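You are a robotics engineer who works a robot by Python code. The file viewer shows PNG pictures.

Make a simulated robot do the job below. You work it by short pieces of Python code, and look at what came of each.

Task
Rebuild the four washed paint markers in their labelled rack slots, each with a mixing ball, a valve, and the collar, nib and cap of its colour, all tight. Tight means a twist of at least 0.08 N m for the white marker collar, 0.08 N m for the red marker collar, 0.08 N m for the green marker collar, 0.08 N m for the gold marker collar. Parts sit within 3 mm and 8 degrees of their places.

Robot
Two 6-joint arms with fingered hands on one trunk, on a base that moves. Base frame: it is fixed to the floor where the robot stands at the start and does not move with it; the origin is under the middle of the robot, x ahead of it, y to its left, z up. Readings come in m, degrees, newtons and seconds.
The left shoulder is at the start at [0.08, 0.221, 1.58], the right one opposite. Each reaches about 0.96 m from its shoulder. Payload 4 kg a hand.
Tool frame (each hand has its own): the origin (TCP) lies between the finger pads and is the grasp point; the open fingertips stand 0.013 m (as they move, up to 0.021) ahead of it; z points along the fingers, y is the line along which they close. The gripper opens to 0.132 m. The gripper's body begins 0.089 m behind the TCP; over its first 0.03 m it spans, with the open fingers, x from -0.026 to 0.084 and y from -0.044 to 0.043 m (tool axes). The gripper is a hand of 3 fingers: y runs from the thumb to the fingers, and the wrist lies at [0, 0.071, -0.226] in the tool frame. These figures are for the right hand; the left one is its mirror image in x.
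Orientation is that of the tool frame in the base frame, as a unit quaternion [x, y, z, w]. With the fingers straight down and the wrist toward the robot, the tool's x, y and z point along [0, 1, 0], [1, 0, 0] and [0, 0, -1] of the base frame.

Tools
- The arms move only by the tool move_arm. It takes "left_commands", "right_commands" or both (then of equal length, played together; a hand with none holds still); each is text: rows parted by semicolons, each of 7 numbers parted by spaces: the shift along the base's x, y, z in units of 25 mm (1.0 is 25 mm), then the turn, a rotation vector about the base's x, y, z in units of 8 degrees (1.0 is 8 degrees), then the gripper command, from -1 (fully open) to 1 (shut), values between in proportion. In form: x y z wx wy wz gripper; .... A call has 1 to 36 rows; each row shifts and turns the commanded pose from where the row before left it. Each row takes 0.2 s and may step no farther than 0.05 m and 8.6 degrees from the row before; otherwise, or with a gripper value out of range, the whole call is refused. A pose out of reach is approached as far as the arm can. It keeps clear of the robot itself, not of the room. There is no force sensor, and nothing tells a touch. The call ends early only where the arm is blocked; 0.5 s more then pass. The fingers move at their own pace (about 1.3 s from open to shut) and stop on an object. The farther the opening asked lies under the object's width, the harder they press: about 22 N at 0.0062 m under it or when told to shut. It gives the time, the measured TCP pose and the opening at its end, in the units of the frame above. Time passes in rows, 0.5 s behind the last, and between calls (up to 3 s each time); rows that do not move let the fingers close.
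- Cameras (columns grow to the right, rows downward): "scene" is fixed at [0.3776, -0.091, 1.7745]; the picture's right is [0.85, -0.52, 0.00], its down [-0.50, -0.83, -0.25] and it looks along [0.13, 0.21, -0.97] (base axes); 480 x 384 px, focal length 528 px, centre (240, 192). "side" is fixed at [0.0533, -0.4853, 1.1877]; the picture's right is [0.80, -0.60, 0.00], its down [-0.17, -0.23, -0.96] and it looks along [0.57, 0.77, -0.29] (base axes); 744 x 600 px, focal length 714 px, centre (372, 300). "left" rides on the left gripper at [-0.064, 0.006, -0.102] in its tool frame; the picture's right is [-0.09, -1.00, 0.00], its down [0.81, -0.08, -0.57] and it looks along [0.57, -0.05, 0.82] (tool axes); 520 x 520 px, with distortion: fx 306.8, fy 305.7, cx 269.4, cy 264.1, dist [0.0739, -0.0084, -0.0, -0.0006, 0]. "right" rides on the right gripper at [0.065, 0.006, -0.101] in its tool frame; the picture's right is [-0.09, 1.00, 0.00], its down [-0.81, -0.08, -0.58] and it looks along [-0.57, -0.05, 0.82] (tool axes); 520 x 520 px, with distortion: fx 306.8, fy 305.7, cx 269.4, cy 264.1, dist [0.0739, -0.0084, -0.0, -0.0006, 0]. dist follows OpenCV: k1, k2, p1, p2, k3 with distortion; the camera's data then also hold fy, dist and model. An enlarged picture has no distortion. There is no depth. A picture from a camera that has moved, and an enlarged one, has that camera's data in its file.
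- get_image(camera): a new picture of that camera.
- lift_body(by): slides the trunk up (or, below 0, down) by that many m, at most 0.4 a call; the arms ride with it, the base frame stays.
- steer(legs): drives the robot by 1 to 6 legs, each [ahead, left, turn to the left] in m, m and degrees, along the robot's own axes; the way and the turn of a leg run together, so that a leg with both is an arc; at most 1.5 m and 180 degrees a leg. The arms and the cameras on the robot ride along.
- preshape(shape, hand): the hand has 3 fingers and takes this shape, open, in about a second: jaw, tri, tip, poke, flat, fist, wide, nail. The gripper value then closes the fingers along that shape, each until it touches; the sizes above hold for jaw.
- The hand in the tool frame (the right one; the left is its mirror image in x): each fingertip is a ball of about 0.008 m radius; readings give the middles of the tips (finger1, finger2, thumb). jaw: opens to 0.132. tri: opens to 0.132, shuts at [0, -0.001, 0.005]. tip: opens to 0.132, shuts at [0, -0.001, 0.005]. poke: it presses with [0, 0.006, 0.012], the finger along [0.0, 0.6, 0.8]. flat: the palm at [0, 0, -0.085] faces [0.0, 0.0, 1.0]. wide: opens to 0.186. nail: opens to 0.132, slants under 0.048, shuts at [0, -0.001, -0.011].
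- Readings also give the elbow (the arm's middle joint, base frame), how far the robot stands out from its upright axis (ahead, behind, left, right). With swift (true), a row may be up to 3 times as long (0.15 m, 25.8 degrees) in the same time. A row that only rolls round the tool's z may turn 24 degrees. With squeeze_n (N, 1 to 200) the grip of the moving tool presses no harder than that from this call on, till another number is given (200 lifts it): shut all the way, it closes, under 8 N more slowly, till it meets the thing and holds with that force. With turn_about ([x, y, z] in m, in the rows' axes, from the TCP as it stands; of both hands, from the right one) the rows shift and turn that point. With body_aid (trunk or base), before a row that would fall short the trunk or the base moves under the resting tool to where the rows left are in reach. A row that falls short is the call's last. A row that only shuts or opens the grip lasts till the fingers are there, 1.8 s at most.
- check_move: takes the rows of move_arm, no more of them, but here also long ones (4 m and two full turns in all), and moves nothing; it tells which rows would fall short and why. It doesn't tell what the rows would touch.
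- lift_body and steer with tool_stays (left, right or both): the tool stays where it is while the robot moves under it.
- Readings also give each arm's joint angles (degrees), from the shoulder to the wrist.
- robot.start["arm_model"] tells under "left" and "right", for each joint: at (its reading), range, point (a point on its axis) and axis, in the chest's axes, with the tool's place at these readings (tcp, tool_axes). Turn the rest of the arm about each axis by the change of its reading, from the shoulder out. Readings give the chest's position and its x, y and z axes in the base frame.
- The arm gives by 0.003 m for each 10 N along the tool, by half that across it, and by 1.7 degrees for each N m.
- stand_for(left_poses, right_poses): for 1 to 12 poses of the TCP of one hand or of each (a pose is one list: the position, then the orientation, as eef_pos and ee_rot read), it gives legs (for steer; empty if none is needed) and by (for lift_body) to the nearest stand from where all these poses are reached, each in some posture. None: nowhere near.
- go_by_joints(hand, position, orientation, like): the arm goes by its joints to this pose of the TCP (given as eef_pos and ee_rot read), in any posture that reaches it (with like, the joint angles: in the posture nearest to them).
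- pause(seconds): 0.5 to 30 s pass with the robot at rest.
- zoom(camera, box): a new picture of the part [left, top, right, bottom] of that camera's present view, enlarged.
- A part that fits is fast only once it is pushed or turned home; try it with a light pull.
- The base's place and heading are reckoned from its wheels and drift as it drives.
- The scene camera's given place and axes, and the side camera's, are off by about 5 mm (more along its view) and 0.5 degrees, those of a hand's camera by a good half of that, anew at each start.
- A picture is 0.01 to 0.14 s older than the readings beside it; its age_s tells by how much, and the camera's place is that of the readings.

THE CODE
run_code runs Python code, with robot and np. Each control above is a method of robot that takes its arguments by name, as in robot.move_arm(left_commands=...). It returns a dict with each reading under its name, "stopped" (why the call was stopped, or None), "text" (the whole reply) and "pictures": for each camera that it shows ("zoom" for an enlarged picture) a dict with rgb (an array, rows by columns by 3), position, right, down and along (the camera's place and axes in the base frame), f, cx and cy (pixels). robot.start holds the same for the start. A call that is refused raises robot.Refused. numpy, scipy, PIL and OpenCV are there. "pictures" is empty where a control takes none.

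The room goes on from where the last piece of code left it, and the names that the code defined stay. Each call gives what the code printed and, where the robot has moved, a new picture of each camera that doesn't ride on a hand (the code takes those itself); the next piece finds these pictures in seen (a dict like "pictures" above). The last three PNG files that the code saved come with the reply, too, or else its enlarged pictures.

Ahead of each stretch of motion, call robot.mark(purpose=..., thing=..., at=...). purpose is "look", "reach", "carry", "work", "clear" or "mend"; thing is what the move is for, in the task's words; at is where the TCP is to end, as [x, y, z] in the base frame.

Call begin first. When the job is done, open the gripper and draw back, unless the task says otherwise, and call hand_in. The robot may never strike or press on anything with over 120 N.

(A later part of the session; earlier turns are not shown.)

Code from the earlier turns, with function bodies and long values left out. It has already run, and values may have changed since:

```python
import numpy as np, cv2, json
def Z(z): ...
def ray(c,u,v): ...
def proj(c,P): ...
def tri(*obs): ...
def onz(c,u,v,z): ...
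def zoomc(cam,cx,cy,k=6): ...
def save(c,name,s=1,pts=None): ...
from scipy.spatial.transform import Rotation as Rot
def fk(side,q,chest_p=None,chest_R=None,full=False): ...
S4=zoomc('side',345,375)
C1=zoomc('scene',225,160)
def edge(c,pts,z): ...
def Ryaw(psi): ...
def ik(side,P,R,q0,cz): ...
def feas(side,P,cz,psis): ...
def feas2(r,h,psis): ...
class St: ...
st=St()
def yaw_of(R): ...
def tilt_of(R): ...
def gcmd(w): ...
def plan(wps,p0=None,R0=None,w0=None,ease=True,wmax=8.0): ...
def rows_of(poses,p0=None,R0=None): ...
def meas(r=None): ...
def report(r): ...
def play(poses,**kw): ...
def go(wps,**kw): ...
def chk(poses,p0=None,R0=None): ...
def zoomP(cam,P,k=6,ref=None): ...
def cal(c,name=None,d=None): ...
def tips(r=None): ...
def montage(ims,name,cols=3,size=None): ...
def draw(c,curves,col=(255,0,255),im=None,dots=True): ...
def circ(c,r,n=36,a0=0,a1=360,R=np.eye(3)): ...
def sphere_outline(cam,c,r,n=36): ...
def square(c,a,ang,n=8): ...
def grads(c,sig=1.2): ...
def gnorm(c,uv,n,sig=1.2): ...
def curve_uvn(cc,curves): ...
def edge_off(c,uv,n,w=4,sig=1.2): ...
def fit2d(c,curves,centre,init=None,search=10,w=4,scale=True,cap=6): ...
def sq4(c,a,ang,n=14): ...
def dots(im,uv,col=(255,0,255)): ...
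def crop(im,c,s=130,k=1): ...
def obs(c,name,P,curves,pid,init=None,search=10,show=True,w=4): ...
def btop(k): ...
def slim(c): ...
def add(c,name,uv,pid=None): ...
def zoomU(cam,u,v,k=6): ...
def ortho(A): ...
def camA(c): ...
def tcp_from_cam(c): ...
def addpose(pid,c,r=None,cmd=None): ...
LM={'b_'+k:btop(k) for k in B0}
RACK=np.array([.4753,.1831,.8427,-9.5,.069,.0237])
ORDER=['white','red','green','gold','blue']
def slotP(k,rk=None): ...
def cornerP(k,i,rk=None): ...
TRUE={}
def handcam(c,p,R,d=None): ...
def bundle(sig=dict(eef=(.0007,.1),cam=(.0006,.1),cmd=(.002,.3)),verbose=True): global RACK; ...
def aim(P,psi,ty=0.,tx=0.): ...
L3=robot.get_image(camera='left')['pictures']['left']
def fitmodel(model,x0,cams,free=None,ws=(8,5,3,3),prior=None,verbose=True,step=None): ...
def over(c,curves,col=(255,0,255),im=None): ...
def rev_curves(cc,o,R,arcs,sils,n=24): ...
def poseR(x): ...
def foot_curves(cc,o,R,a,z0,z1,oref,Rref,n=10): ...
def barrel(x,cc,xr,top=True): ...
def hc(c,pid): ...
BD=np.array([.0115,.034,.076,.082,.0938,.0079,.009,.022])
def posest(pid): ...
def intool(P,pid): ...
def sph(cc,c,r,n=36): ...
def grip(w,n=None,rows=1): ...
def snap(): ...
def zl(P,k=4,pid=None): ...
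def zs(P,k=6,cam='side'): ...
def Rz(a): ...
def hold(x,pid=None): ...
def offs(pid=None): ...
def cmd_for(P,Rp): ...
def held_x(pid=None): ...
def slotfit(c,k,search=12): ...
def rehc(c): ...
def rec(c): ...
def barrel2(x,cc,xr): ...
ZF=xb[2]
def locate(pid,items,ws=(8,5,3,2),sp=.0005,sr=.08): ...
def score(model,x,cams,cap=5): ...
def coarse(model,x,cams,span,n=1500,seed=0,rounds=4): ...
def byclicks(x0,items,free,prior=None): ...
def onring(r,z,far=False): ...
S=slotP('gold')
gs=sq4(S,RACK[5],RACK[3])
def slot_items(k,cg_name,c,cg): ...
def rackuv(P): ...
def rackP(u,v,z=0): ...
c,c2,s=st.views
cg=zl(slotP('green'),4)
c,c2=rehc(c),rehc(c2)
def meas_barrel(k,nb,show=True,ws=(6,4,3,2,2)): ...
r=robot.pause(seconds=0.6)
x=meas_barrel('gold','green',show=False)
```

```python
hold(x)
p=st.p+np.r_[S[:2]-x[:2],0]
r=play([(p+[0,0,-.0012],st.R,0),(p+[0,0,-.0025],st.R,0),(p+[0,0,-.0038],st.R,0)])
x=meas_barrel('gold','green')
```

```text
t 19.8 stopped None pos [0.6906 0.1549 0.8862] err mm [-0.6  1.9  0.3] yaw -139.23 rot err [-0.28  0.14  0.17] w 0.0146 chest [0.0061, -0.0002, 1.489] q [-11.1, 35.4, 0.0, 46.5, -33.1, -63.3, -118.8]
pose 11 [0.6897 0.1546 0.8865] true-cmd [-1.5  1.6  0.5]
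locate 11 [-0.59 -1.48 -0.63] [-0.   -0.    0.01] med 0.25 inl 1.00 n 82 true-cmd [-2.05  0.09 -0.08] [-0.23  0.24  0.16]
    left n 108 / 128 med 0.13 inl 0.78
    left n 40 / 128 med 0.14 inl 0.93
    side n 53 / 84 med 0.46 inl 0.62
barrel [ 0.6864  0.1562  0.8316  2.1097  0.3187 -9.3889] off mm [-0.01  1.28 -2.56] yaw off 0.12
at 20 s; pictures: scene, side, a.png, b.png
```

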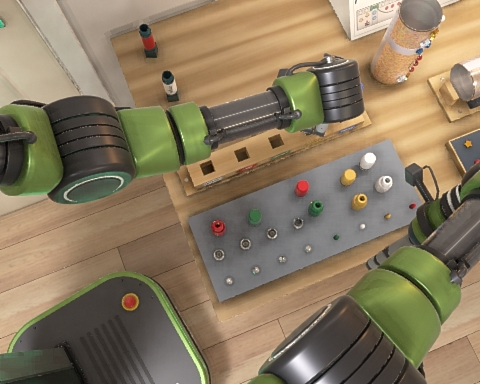

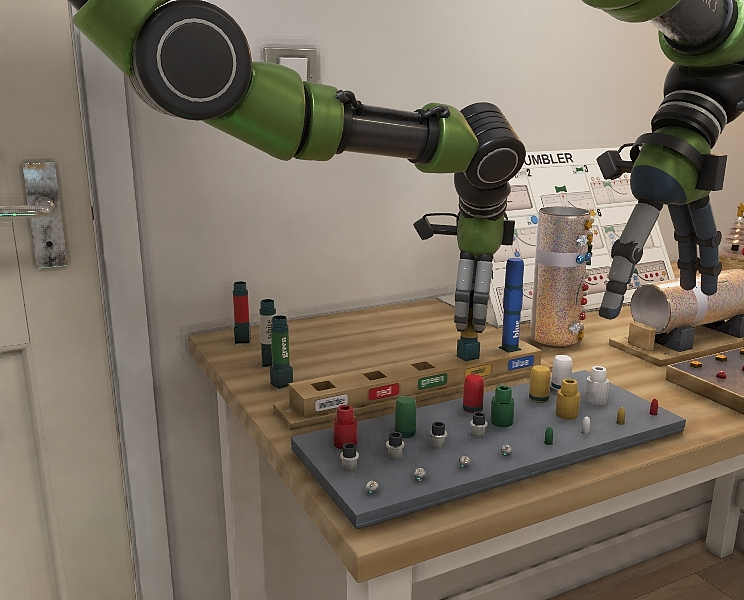

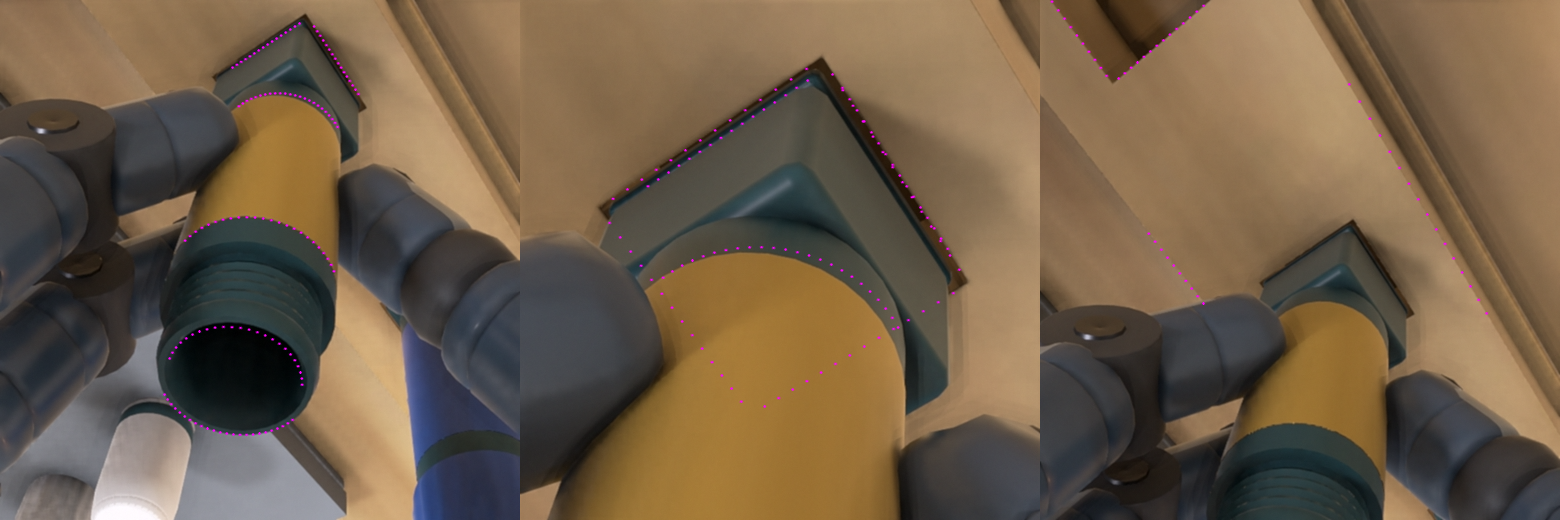

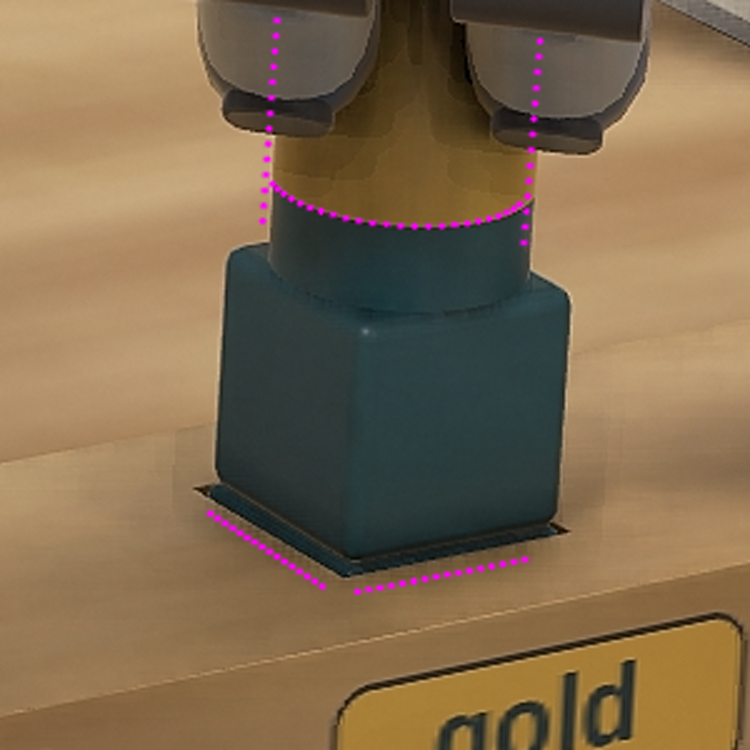

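```python
robot.mark(purpose='carry',thing='gold marker barrel',at=[0.689,0.154,0.864])
r=go([dict(p=st.p+[0,0,-.0213],v=.006)])
def seated(k):
    S=slotP(k);s=zs(S+[0,0,.02])
    m=lambda x,cc,xr:rev_curves(cc,x[:3],np.eye(3),[(.0115,.034,'near',60)],[])
    xb=fitmodel(m,np.r_[S[:2],ZF],[s],[2],ws=(10,5,3),verbose=False);print(k,'bottom above floor mm',(xb[2]-ZF)*1e3)
    return over(s,m(xb,s,xb))
save(seated('gold'),'a.png')
```

```text
t 21.4 stopped None pos [0.6904 0.1539 0.8662] err mm [-0.8  0.9  1.6] yaw -139.23 rot err [-0.18  0.1   0.16] w 0.0129 chest [0.0054, -0.0002, 1.4891] q [-11.1, 37.5, 0.0, 39.0, -34.8, -58.8, -115.4]
gold bottom above floor mm 0.2775353054457197
at 21 s; pictures: scene, side, a.png
```

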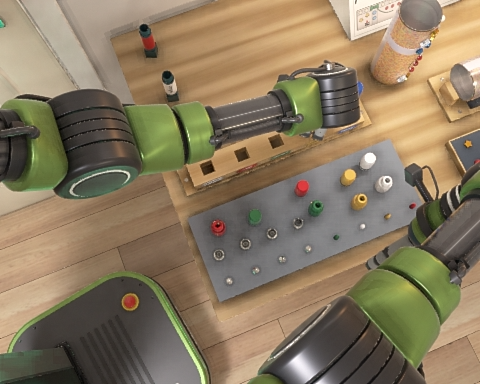

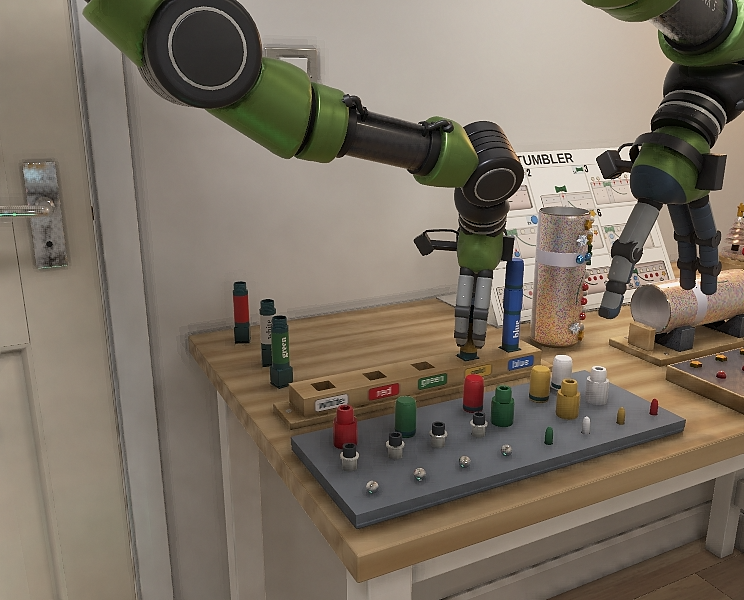

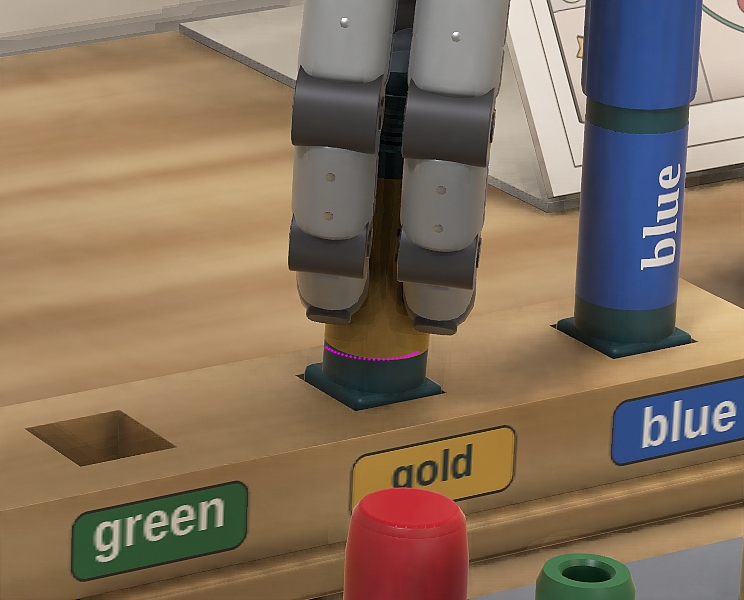

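```python
def toolpt(L,uv,xplane):
    c=handcam(L,np.zeros(3),np.eye(3));o,d=ray(c,*uv);return o+d*(xplane-o[0])/d[0]
for nm,uv,xp in(('thumb knuckle w36',(695,482),-.012),('thumb outer',(764,510),-.012),('thumb dip w36',(548,412),-.004),('f dip w36',(215,310),-.0225),('f pip w36',(82,392),-.023),('f pip outer',(10,408),-.023),('thumb kn w60',(727,490),-.012),('f dip w60',(162,309),-.0225),('f pip w60',(27,393),-.023),('thumb kn w15',(645,467),-.012),('f dip w15',(265,313),-.0225),('f pip w15',(140,384),-.023)):
    print(nm,toolpt(L3,np.array(uv)/1.5,xp))
BX={}
def barrel3(x,cc,xr):
    o,R=x[:3],poseR(x);rb,zl0,zl1,zs_,zt,ri,ro,a=BD
    return rev_curves(cc,o,R,[(rb,zl0,'near'),(rb,zl1,'near'),(ri,zt,'near',80),(ro,zt,'far',60)],[(rb,.036,rb,.074)])+foot_curves(cc,o,R,.0223,0.0003,0,xr[:3],poseR(xr),16)
ims=[]
for k,yw in(('green',4),('white',-24),('red',-33)):
    b=LM['b_'+k];a=zs([b[0],b[1],.845]);c=zs([b[0],b[1],.84],6,'scene')
    x=fitmodel(barrel3,[b[0],b[1],.8005,0,0,yw],[a,c],[0,1,2,5],ws=(4,3,2,2));print(k,x);BX[k]=x
    ims+=[crop(over(q,barrel3(x,q,x)),proj(q,x[:3]+[0,0,.02])[0],130,1.5) for q in(a,c)]
montage(ims,'a.png',4)
```

```text
thumb knuckle w36 [-0.012  -0.0509 -0.0466]
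thumb outer [-0.012  -0.0591 -0.0518]
thumb dip w36 [-0.004  -0.0351 -0.0182]
f dip w36 [-0.0225  0.0388 -0.0172]
f pip w36 [-0.023   0.047  -0.0483]
f pip outer [-0.023   0.0533 -0.0529]
thumb kn w60 [-0.012  -0.0555 -0.0479]
f dip w60 [-0.0225  0.0482 -0.0189]
f pip w60 [-0.023   0.0534 -0.0494]
thumb kn w15 [-0.012  -0.0436 -0.0437]
f dip w15 [-0.0225  0.0291 -0.0165]
f pip w15 [-0.023   0.0405 -0.0453]
    side n 154 / 156 med 0.26 inl 0.90
    scene n 57 / 156 med 0.50 inl 0.74
green [0.4781 0.2908 0.8003 0.     0.     4.9207]
    side n 122 / 140 med 0.25 inl 0.96
    scene n 139 / 140 med 0.45 inl 0.88
white [  0.5007   0.3649   0.8002   0.       0.     -23.9384]
    side n 140 / 140 med 0.26 inl 0.93
    scene n 153 / 156 med 0.50 inl 0.82
red [  0.512    0.4721   0.8002   0.       0.     -33.1278]
at 21 s; pictures: a.png
```

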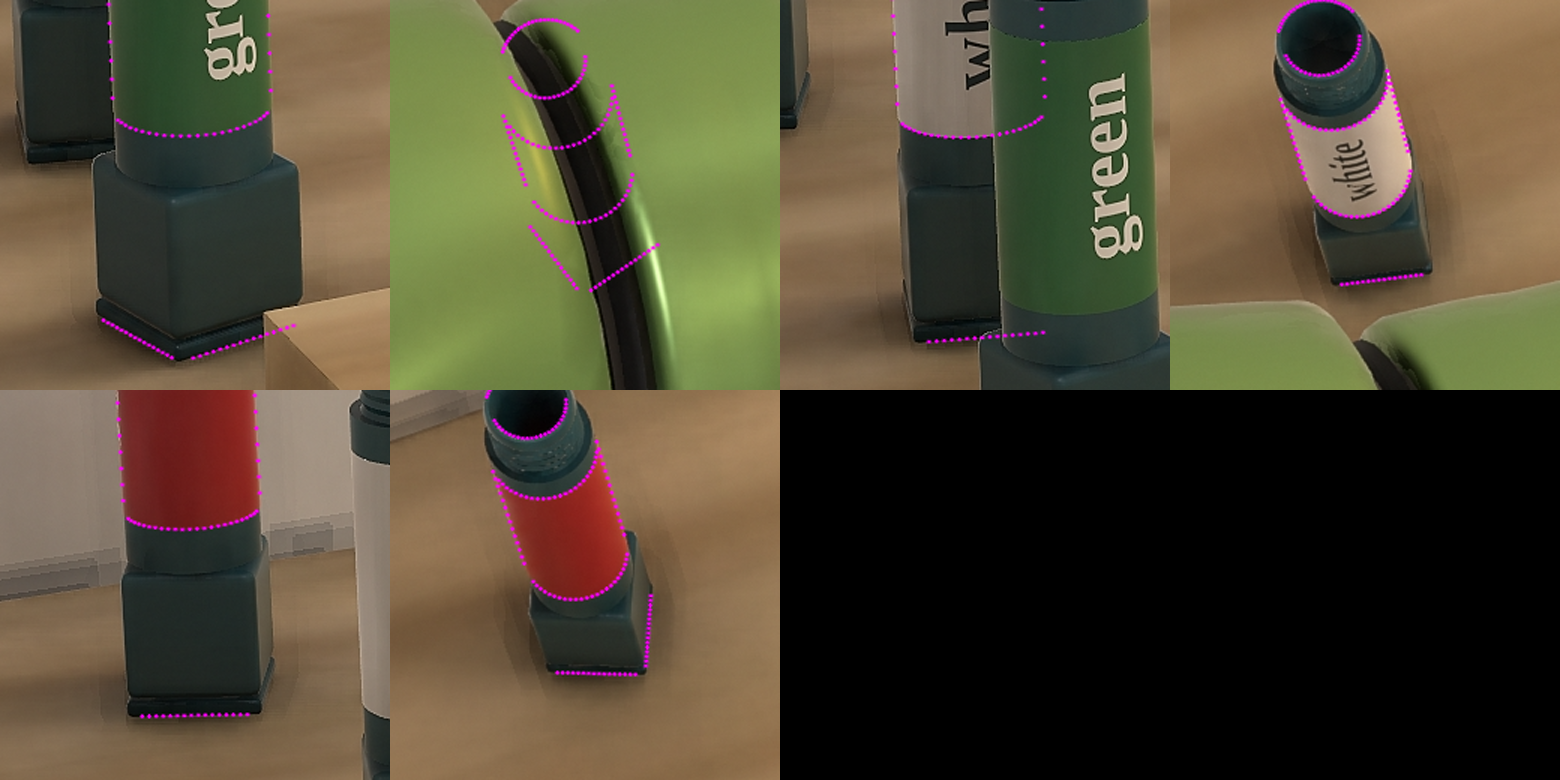

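```python
def rr(p): return [round(float(v),3) for v in p]
st.off=np.array([-.0028,.0003,-.0004]);st.offR=Rot.from_rotvec(np.radians([-.15,.08,-.1])).as_matrix()
def reach_barrel(k,psi,mid=None,zt=0.8545,wclear=.036,ztop=.945):
    b=BX[k];tgt=aim([b[0],b[1],zt],psi,.0016);Rt=st.offR.T@Ryaw(psi)
    robot.mark(purpose='clear',thing='marker barrel in its slot',at=rr([st.p[0],st.p[1],ztop]))
    ps=[(st.p,st.R,.030)]+plan([dict(p=[st.p[0],st.p[1],ztop],w=wclear,v=.025,r=.022)]+(mid or [])+[dict(p=[tgt[0],tgt[1],ztop],R=Rt,w=wclear,v=.04,r=.028),dict(p=tgt,v=.02)],w0=.03)
    return ps,tgt
def play_marked(ps,marks,**kw):
    """marks: list of (row index, purpose, thing, at)"""
    for j,(i,pu,th,at) in enumerate(marks):
        robot.mark(purpose=pu,thing=th,at=rr(at));e=marks[j+1][0] if j+1<len(marks) else len(ps)
        r=play(ps[i:e],**kw)
        if r['stopped']: break
    return r
def check_centre(k):
    snap();b=BX[k];c=zl(b[:3]+[0,0,.07],2.5)
    x=fitmodel(barrel2,np.r_[b,.0223,.0216],[c],[0,1,2],ws=(8,5,3,2),prior=[.002]*3+[3,3,5,.001,.001]);t=intool(x[:3]+[0,0,TRUE[st.pid][0][2]-x[2]-.005],st.pid)
    print('in tool mm',np.round(t*1e3,2),'fit-world',np.round((x[:3]-b[:3])*1e3,2));save(over(c,barrel2(x,c,x)),'a.png');return x,t
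ps,tgt=reach_barrel('green',-122);chk(ps)
r=play_marked(ps,[(0,'clear','gold marker barrel',[st.p[0],st.p[1],st.p[2]]),(1,'reach','green marker barrel',tgt)])
x,t=check_centre('green')
```

```text
every row is in reach
left fingertips at the last pose, as now bent (base frame): [[0.462, 0.286, 0.851], [0.484, 0.276, 0.851], [0.488, 0.306, 0.852]]
t 22.5 stopped None pos [0.6911 0.1535 0.864 ] err mm [-0.1  0.5 -0.6] yaw -139.23 rot err [-0.28  0.14  0.17] w 0.031 chest [0.0061, -0.0003, 1.489] q [-11.1, 37.5, 0.0, 38.9, -34.8, -58.8, -115.3]
t 26.0 stopped None pos [0.4785 0.2928 0.8559] err mm [-3.2  0.9  1. ] yaw -121.91 rot err [-0.04  0.05 -0.01] w 0.0365 chest [0.0052, 0.0001, 1.4873] q [1.7, -3.4, 0.0, 94.8, -34.8, -70.3, -117.8]
pose 12 [0.4789 0.2926 0.856 ] true-cmd [-2.8  0.8  1.1]
    left n 127 / 128 med 0.28 inl 0.87
in tool mm [-0.17  1.    5.  ] fit-world [0.14 1.08 0.92]
at 26 s; pictures: scene, side, a.png
```

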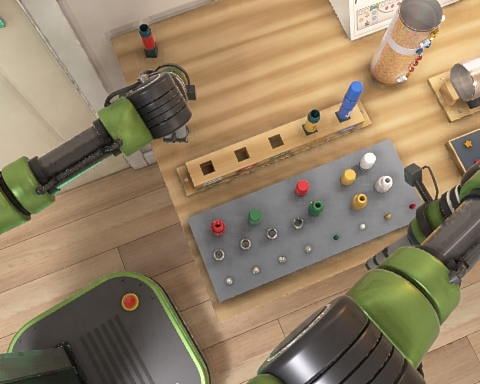

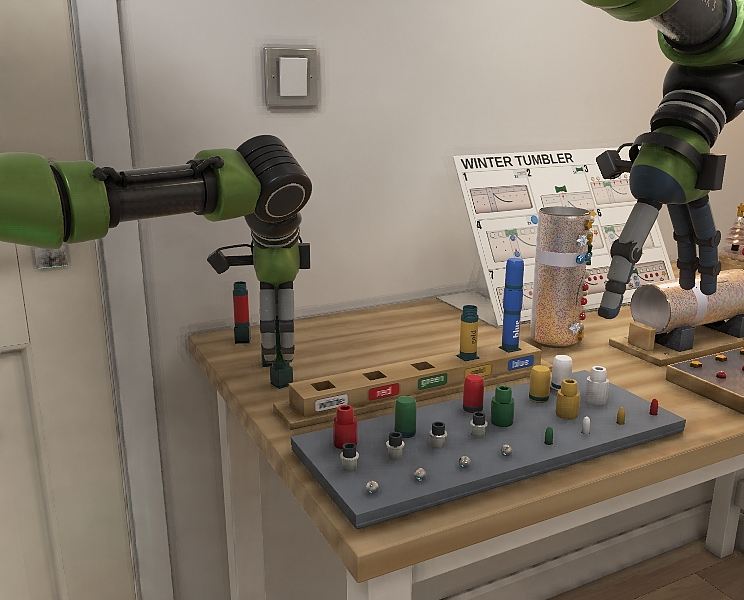

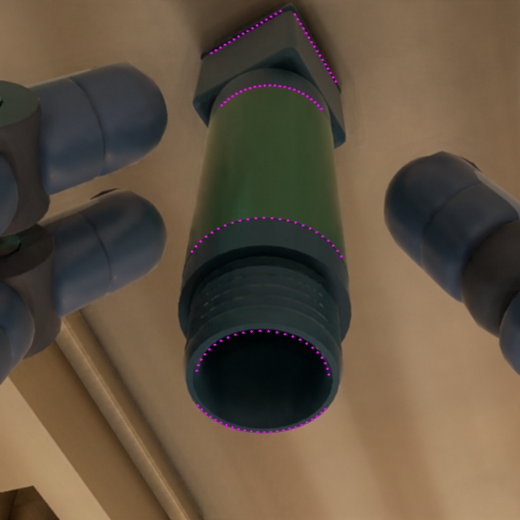

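```python
r=grip(0.014,200);print(r['left_fingertips'])
def inhand_barrel(x):
    snap();c=zl(x[:3]+[0,0,.07],2.5);s=zs(x[:3]+[0,0,.03])
    x=fitmodel(barrel2,x,[c],[0,1,2,3,4,5],ws=(8,5,3,2),prior=[.002]*3+[3,3,2,.001,.001]);print(x[:6]);save(over(c,barrel2(x,c,x)),'a.png');return x
x=inhand_barrel(x)
```

```text
t 27.4 stopped None pos [0.4784 0.2927 0.8559] err mm [-3.3  0.8  1. ] yaw -121.91 rot err [-0.04  0.05 -0.01] w 0.02 chest [0.005, 0.0002, 1.4873] q [1.7, -3.4, 0.0, 94.9, -34.8, -70.2, -117.7]
[[-0.0116, 0.0161, 0.0039], [0.0118, 0.0151, 0.004], [0.0001, -0.0124, 0.0012]]
pose 13 [0.4788 0.2925 0.856 ] true-cmd [-3.   0.7  1.1]
    left n 91 / 128 med 0.18 inl 0.82
[ 0.4796  0.2928  0.8019  0.0036 -1.751   5.0867]
at 27 s; pictures: scene, side, a.png
```

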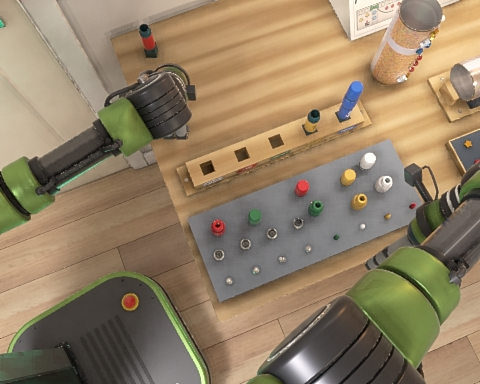

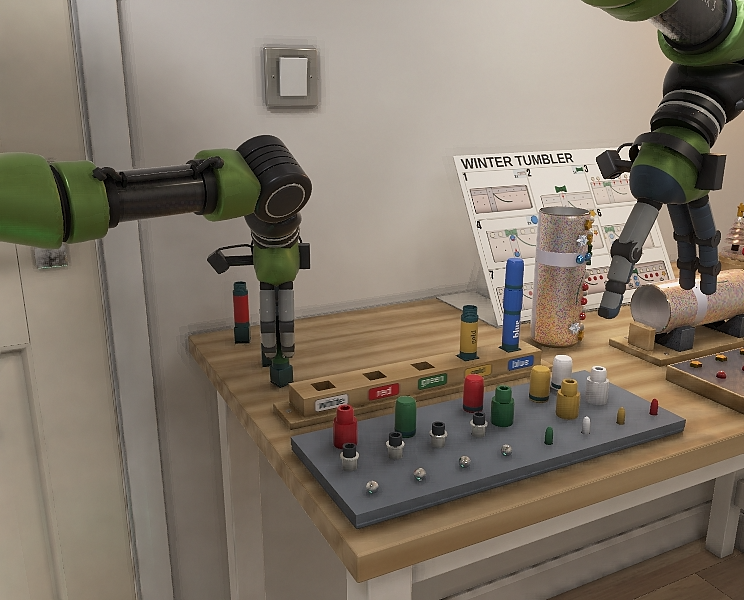

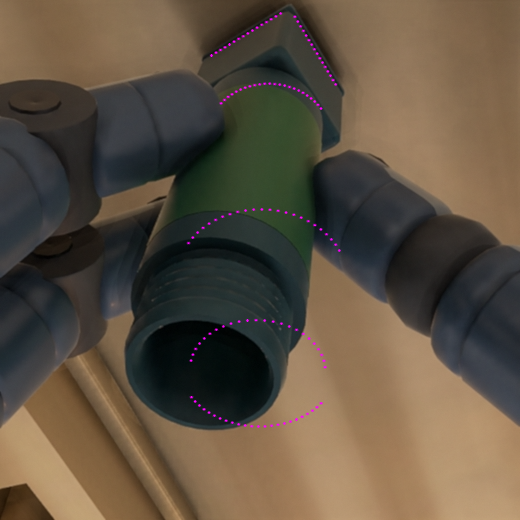

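```python
def inhand_barrel(x,new=True):
    if new:snap()
    c=zl(x[:3]+[0,0,.07],2.5);s=zs(x[:3]+[0,0,.03])
    x=coarse(barrel2,x,[c,s],[.001,.001,.001,5,5,0],n=1200)
    x=fitmodel(barrel2,x,[c,s],[0,1,2,3,4,5],ws=(6,4,3,2),prior=[.002]*3+[3,3,2,.001,.001]);print(x[:6]);montage([over(q,barrel2(x,q,x)) for q in(c,s)],'a.png',2);return x
x=inhand_barrel(np.r_[BX['green'],.0223,.0216],False)
```

```text
left n 113 / 128 med 0.16 inl 0.96
    side n 68 / 84 med 0.52 inl 0.74
[ 0.4798  0.2931  0.8016  3.8632 -3.3595  5.7591]
at 27 s; pictures: a.png
```

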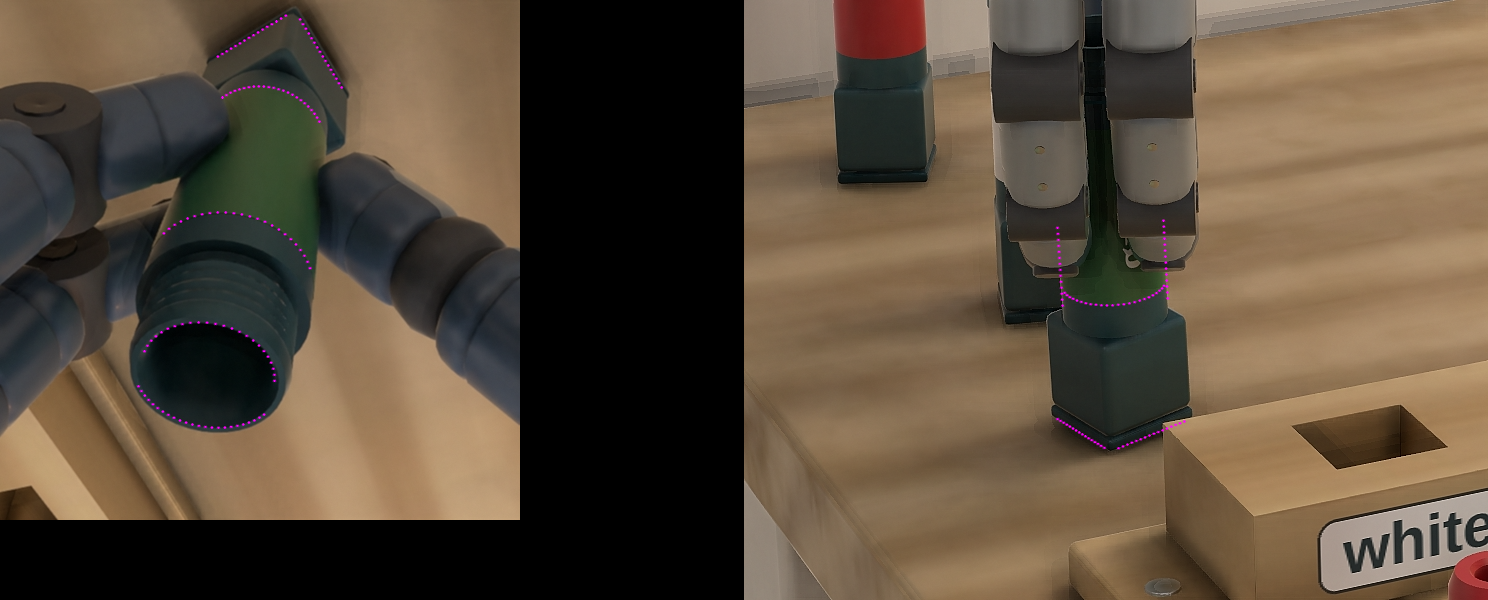

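```python
def carry_barrel(k,x,yaw=None,h=.004,mid=None):
    hold(x);S=slotP(k);p1,R1=cmd_for(S+[0,0,h],Rz(RACK[3] if yaw is None else yaw));print(p1,yaw_of(R1))
    robot.mark(purpose='carry',thing=k+' marker barrel',at=rr(p1+[0,0,-.028]))
    ps=plan([dict(p=st.p+[0,0,.058],v=.018,r=.03)]+(mid or [])+[dict(p=p1+[0,0,.02],R=R1,v=.035,r=.018),dict(p=p1,v=.008)])
    return ps
st.off=np.array([-.0022,0,0])
ps=carry_barrel('green',x);chk(ps);r=play(ps)
x=meas_barrel('green','red',ws=(10,6,4,3,2))
```

```text
[0.6225 0.169  0.8924] -137.01310207861948
every row is in reach
left fingertips at the last pose, as now bent (base frame): [[0.6, 0.167, 0.891], [0.617, 0.15, 0.89], [0.63, 0.178, 0.891]]
t 30.2 stopped None pos [0.6202 0.1712 0.8922] err mm [-2.3  2.2 -0.2] yaw -136.97 rot err [0.03 0.13 0.04] w 0.0186 chest [0.0054, -0.0, 1.4876] q [-10.1, 20.4, 0.0, 71.9, -29.5, -72.3, -123.1]
pose 14 [0.6201 0.171  0.8924] true-cmd [-2.4  2.1  0. ]
locate 14 [-0.15 -1.31 -0.01] [-0.    0.    0.02] med 0.13 inl 1.00 n 81 true-cmd [-2.59  0.76  0.01] [0.04 0.11 0.03]
    left n 116 / 128 med 0.50 inl 0.64
    left n 41 / 128 med 0.30 inl 0.85
    side n 69 / 84 med 0.46 inl 0.80
barrel [ 0.616   0.1692  0.8383  0.3158  1.6424 -9.4478] off mm [-1.4   2.65  4.13] yaw off 0.06
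at 30 s; pictures: scene, side, a.png, b.png
```

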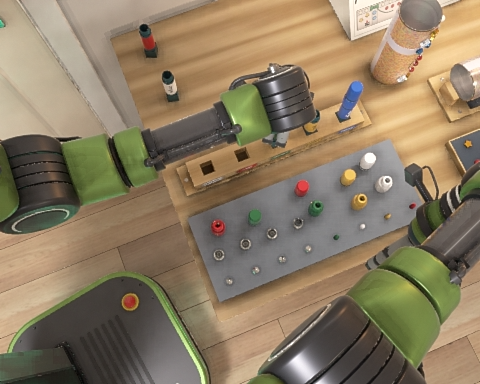

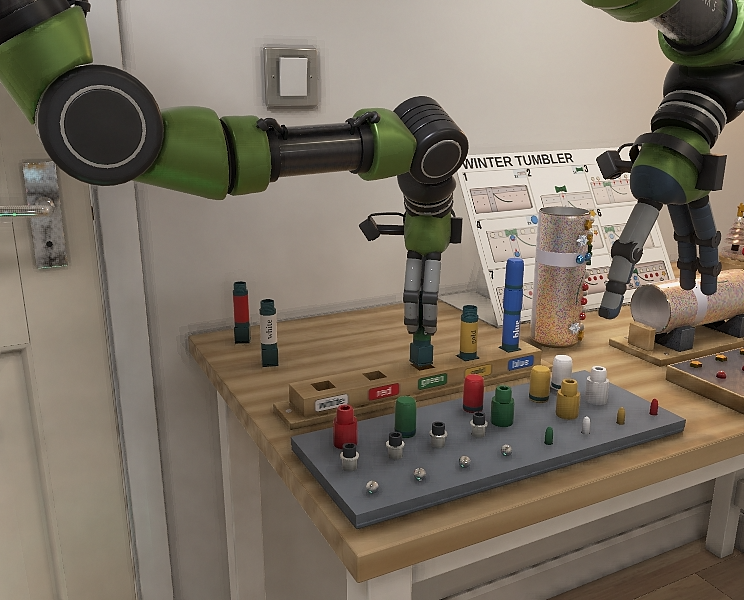

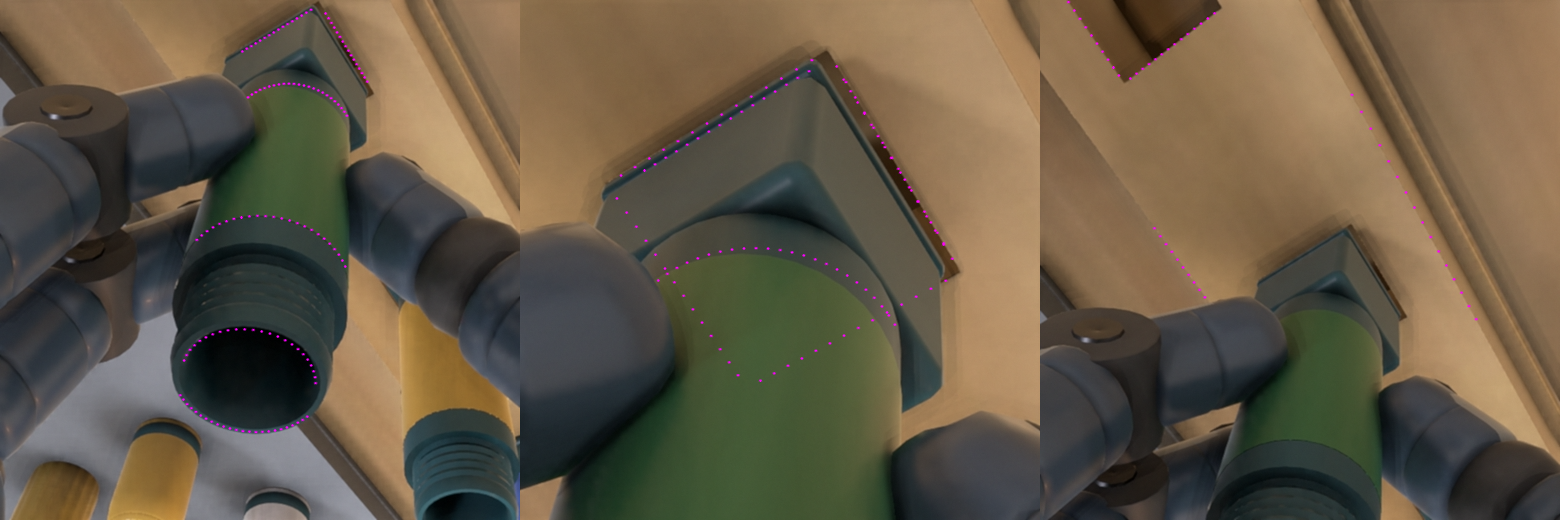

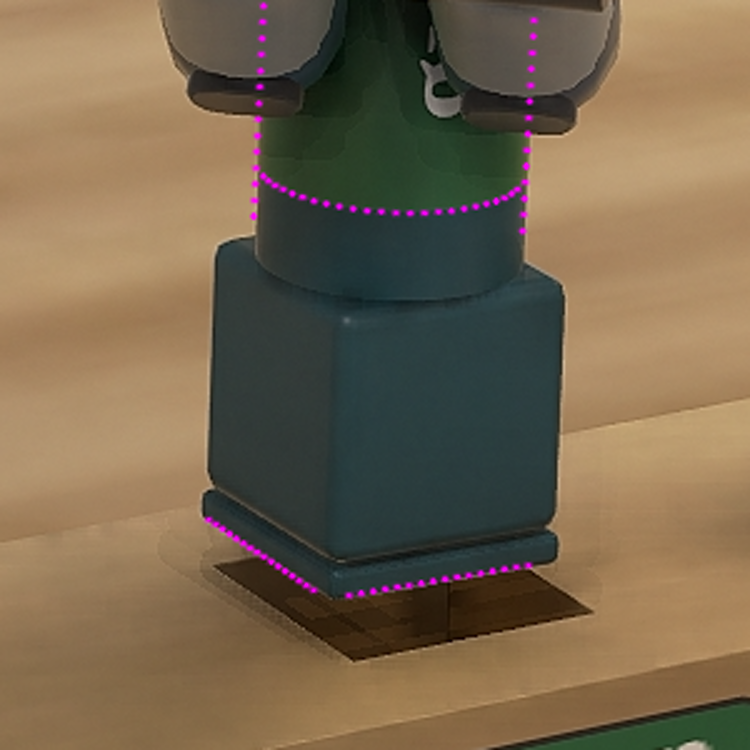

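```python
def barrel_r(x,cc,xr):
    cv=barrel2(x,cc,xr)
    if cc['name']=='side':
        o,R=x[:3],poseR(x);return [cv[0]]+rev_curves(cc,o,R,[],[(.0115,.029,.0115,.040)])+cv[3:]
    return cv[:4]
def fitbarrel(x,c,c2,s,ws=(10,6,4,3,2)):
    x=fitmodel(barrel_r,x,[c,c2,s],[0,1,2,3,4,5],ws=ws,prior=[.003]*3+[3,3,2,.001,.001],verbose=False)
    return fitmodel(lambda x,cc,xr:barrel_r(x,cc,xr) if cc['name']=='side' else barrel2(x,cc,xr),x,[c,c2,s],[0,1,2,3,4,5],ws=(1.5,1.5),prior=[.003]*3+[3,3,5,.001,.001])
def meas_barrel(k,nb,show=True,ws=(8,5,3,2),new=True):
    if new: snap()
    x=np.r_[held_x(),.0223,.0216];S=slotP(k);gs=sq4(S,RACK[5],RACK[3]);u=ORDER.index(k)*RACK[4]
    it=[]
    if nb: it.append((zl(slotP(nb),4),sq4(slotP(nb),RACK[5],RACK[3])))
    cb=zl(rackP(u-.012,0),2.5);it.append((cb,[np.linspace(rackP(u-.033,-.025),rackP(u-.015,-.025),10),np.linspace(rackP(u-.033,.025),rackP(u+.02,.025),16)]))
    if u==0: it.append((cb,[np.linspace(rackP(-.035,-.022),rackP(-.035,.022),14)]))
    locate(st.pid,it,ws=(8,4,2,2));x=np.r_[held_x(),.0223,.0216]
    c=zl(x[:3]+[0,0,.07],2.5);c2=zl(x[:3]+[0,0,.005],6);s=zs(x[:3]+[0,0,.03])
    x=fitbarrel(x,c,c2,s,ws)
    print('barrel',x[:6],'off mm',np.round((x[:3]-S)*1e3,2),'yaw off %.2f'%((x[5]-RACK[3]+45)%90-45))
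    ims=[over(c,barrel2(x,c,x)),over(c2,barrel2(x,c2,x)+gs),crop(over(s,barrel_r(x,s,x)),proj(s,x[:3]+[0,0,.015])[0],130,2)]
    montage(ims,'a.png',3)
    st.views=(c,c2,s);return x
x=meas_barrel('green','red',new=False)
```

```text
locate 14 [-0.15 -1.32 -0.01] [-0.    0.    0.01] med 0.13 inl 1.00 n 82 true-cmd [-2.59  0.75  0.01] [0.04 0.11 0.03]
    left n 123 / 128 med 0.28 inl 0.95
    left n 50 / 128 med 0.31 inl 0.90
    side n 78 / 84 med 0.44 inl 0.79
barrel [  0.6155   0.1674   0.8386  -0.9518   1.8305 -10.1887] off mm [-1.87  0.92  4.4 ] yaw off -0.68
at 30 s; pictures: a.png
```

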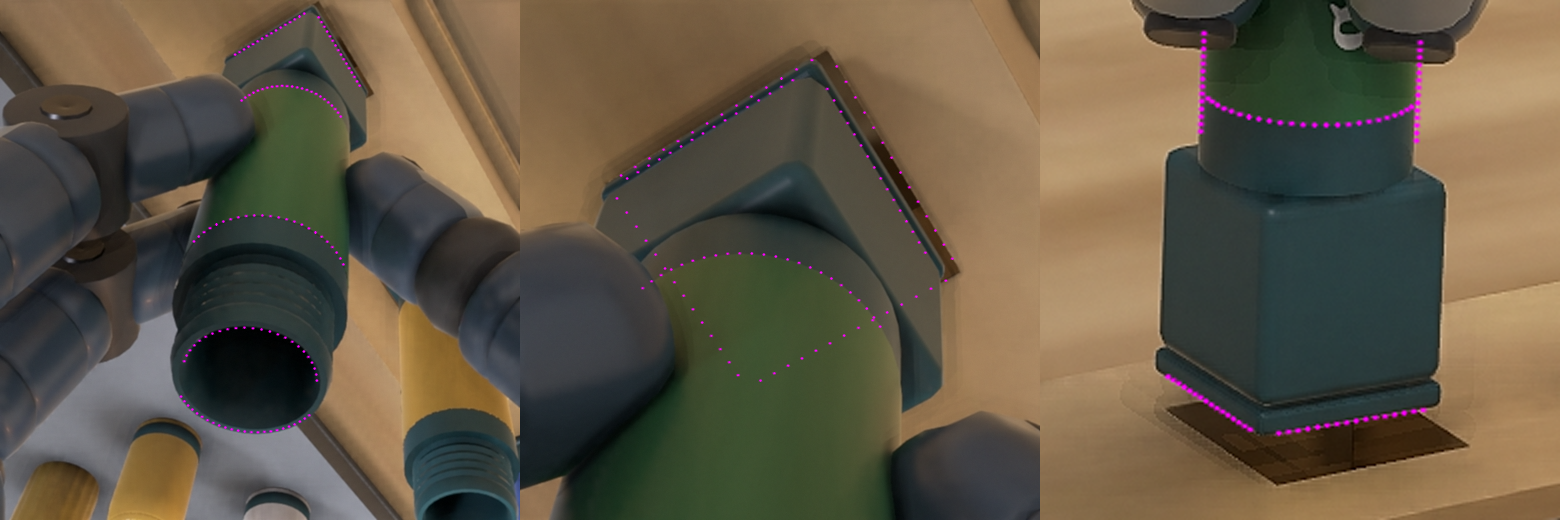

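```python
def settle_to(k,x,h,yaw=None,dwell=1):
    hold(x);offs();S=slotP(k);yw=RACK[3]+90*np.round((x[5]-RACK[3])/90)
    pa,Ra=cmd_for(S+[0,0,h],Rz(yw));print('shift',np.round((pa-st.p)*1e3,2),np.round(np.degrees(Rot.from_matrix(Ra@st.R.T).as_rotvec()),2))
    ps=plan([dict(p=pa,R=Ra,v=.0025)],wmax=1.5,ease=False)
    return play(ps+[ps[-1]]*dwell)
r=settle_to('green',x,.0013)
x=meas_barrel('green','red')
```

```text
shift [ 0.13 -1.78 -2.96] [ 0.96 -1.82  0.69]
t 31.1 stopped None pos [0.619  0.1688 0.8902] err mm [-3.6  1.6  0.7] yaw -136.41 rot err [ 0.02  0.06 -0.08] w 0.0191 chest [0.0052, -0.0001, 1.4876] q [-10.9, 19.5, 0.0, 72.4, -31.4, -71.3, -120.8]
pose 15 [0.6192 0.1683 0.8901] true-cmd [-3.5  1.1  0.6]
locate 15 [ 0.75 -1.17 -0.29] [-0.   -0.01  0.01] med 0.23 inl 1.00 n 82 true-cmd [-2.72 -0.02  0.3 ] [-0.09  0.16 -0.04]
    left n 125 / 128 med 0.15 inl 0.81
    left n 55 / 128 med 0.11 inl 1.00
    side n 73 / 84 med 0.27 inl 0.86
barrel [ 0.6173  0.1657  0.8354  0.0296  0.2052 -8.6735] off mm [-0.14 -0.85  1.26] yaw off 0.83
at 31 s; pictures: scene, side, a.png
```

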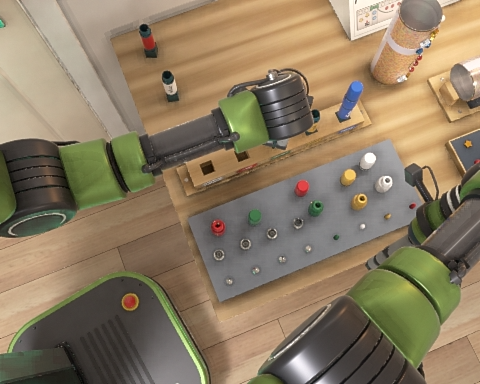

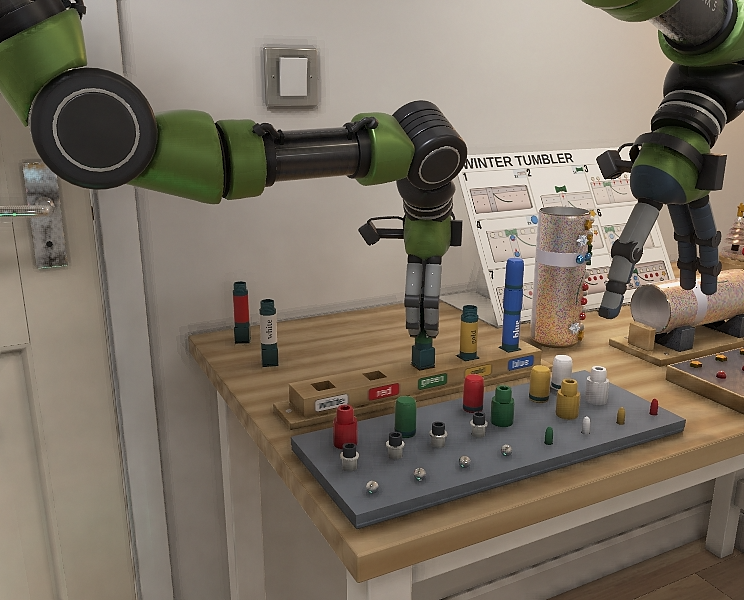

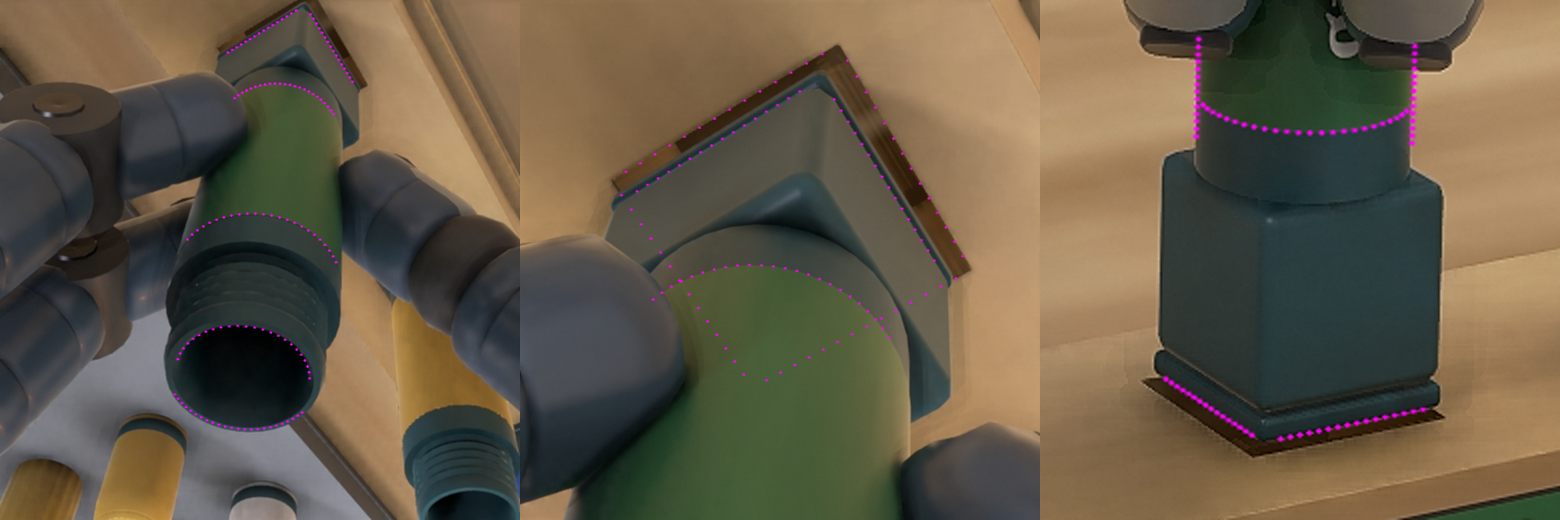

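```python
def enter(k,x,depth=.002):
    hold(x);offs();S=slotP(k);yw=RACK[3]+90*np.round((x[5]-RACK[3])/90)
    Rp=Rz(yw-x[5])@poseR(x);h=x[2]-S[2]
    pa,Ra=cmd_for(S+[0,0,min(h,.0012)],Rp);print('shift',np.round((pa-st.p)*1e3,2));d=min(h,.0012)+depth
    r=play([(pa,Ra,st.w),(pa+[0,0,-.0003],Ra,st.w),(pa+[0,0,-d/2],Ra,st.w),(pa+[0,0,-d],Ra,st.w)])
    snap();x=np.r_[held_x(),.0223,.0216];c2=zl(x[:3]+[0,0,.005],6);s=zs(x[:3]+[0,0,.03])
    montage([c2,crop(s['rgb'],proj(s,S+[0,0,.012])[0],130,2)],'a.png',2);return r
r=enter('green',x)
```

```text
shift [ 0.17  0.81 -0.06]
t 32.2 stopped None pos [0.621  0.1679 0.8867] err mm [-1.8 -0.1  0.5] yaw -137.29 rot err [-0.17  0.25 -0.12] w 0.0191 chest [0.0053, -0.0, 1.4876] q [-10.7, 19.5, 0.0, 71.9, -31.1, -70.3, -121.5]
pose 16 [0.6205 0.1687 0.8871] true-cmd [-2.2  0.7  0.9]
at 32 s; pictures: scene, side, a.png
```

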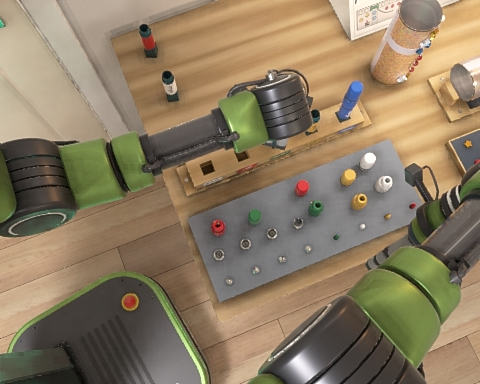

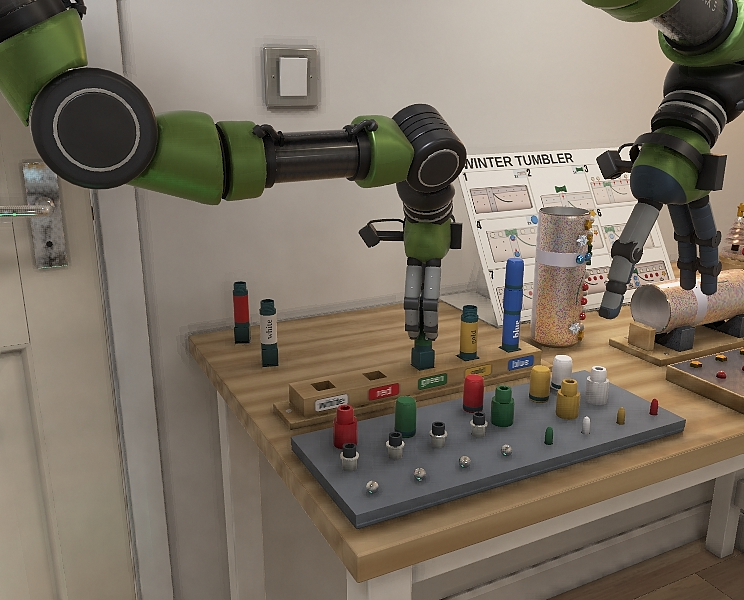

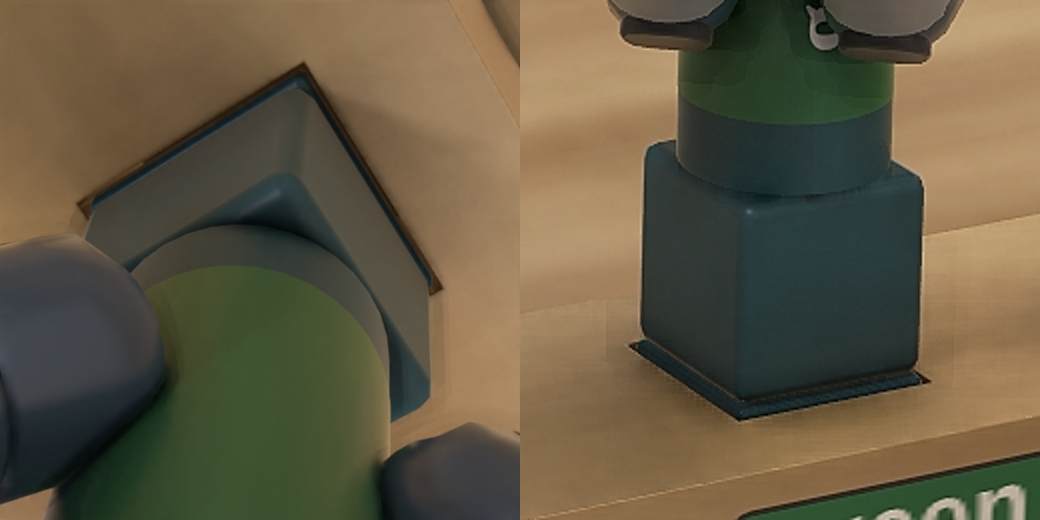

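```python
def home_barrel(k):
    x=held_x();r=go([dict(p=st.p+[0,0,-(.0218)],v=.007)]);im=seated(k);return im
im=home_barrel('green');save(im,'b.png')
st.off=np.array([-.0028,.0002,.0003]);st.offR=Rot.from_rotvec(np.radians([-.1,.08,-.05])).as_matrix()
ps,tgt=reach_barrel('white',-142);chk(ps)
```

```text
t 33.6 stopped None pos [0.6201 0.167  0.8645] err mm [-2.7 -1.   0.1] yaw -137.29 rot err [-0.12  0.35 -0.12] w 0.0191 chest [0.0052, -0.0, 1.4876] q [-10.7, 19.9, 0.0, 67.5, -31.9, -67.0, -119.4]
green bottom above floor mm -0.08978536047077323
every row is in reach
left fingertips at the last pose, as now bent (base frame): [[0.484, 0.366, 0.85], [0.498, 0.347, 0.85], [0.514, 0.375, 0.853]]
at 34 s; pictures: scene, side, b.png
```

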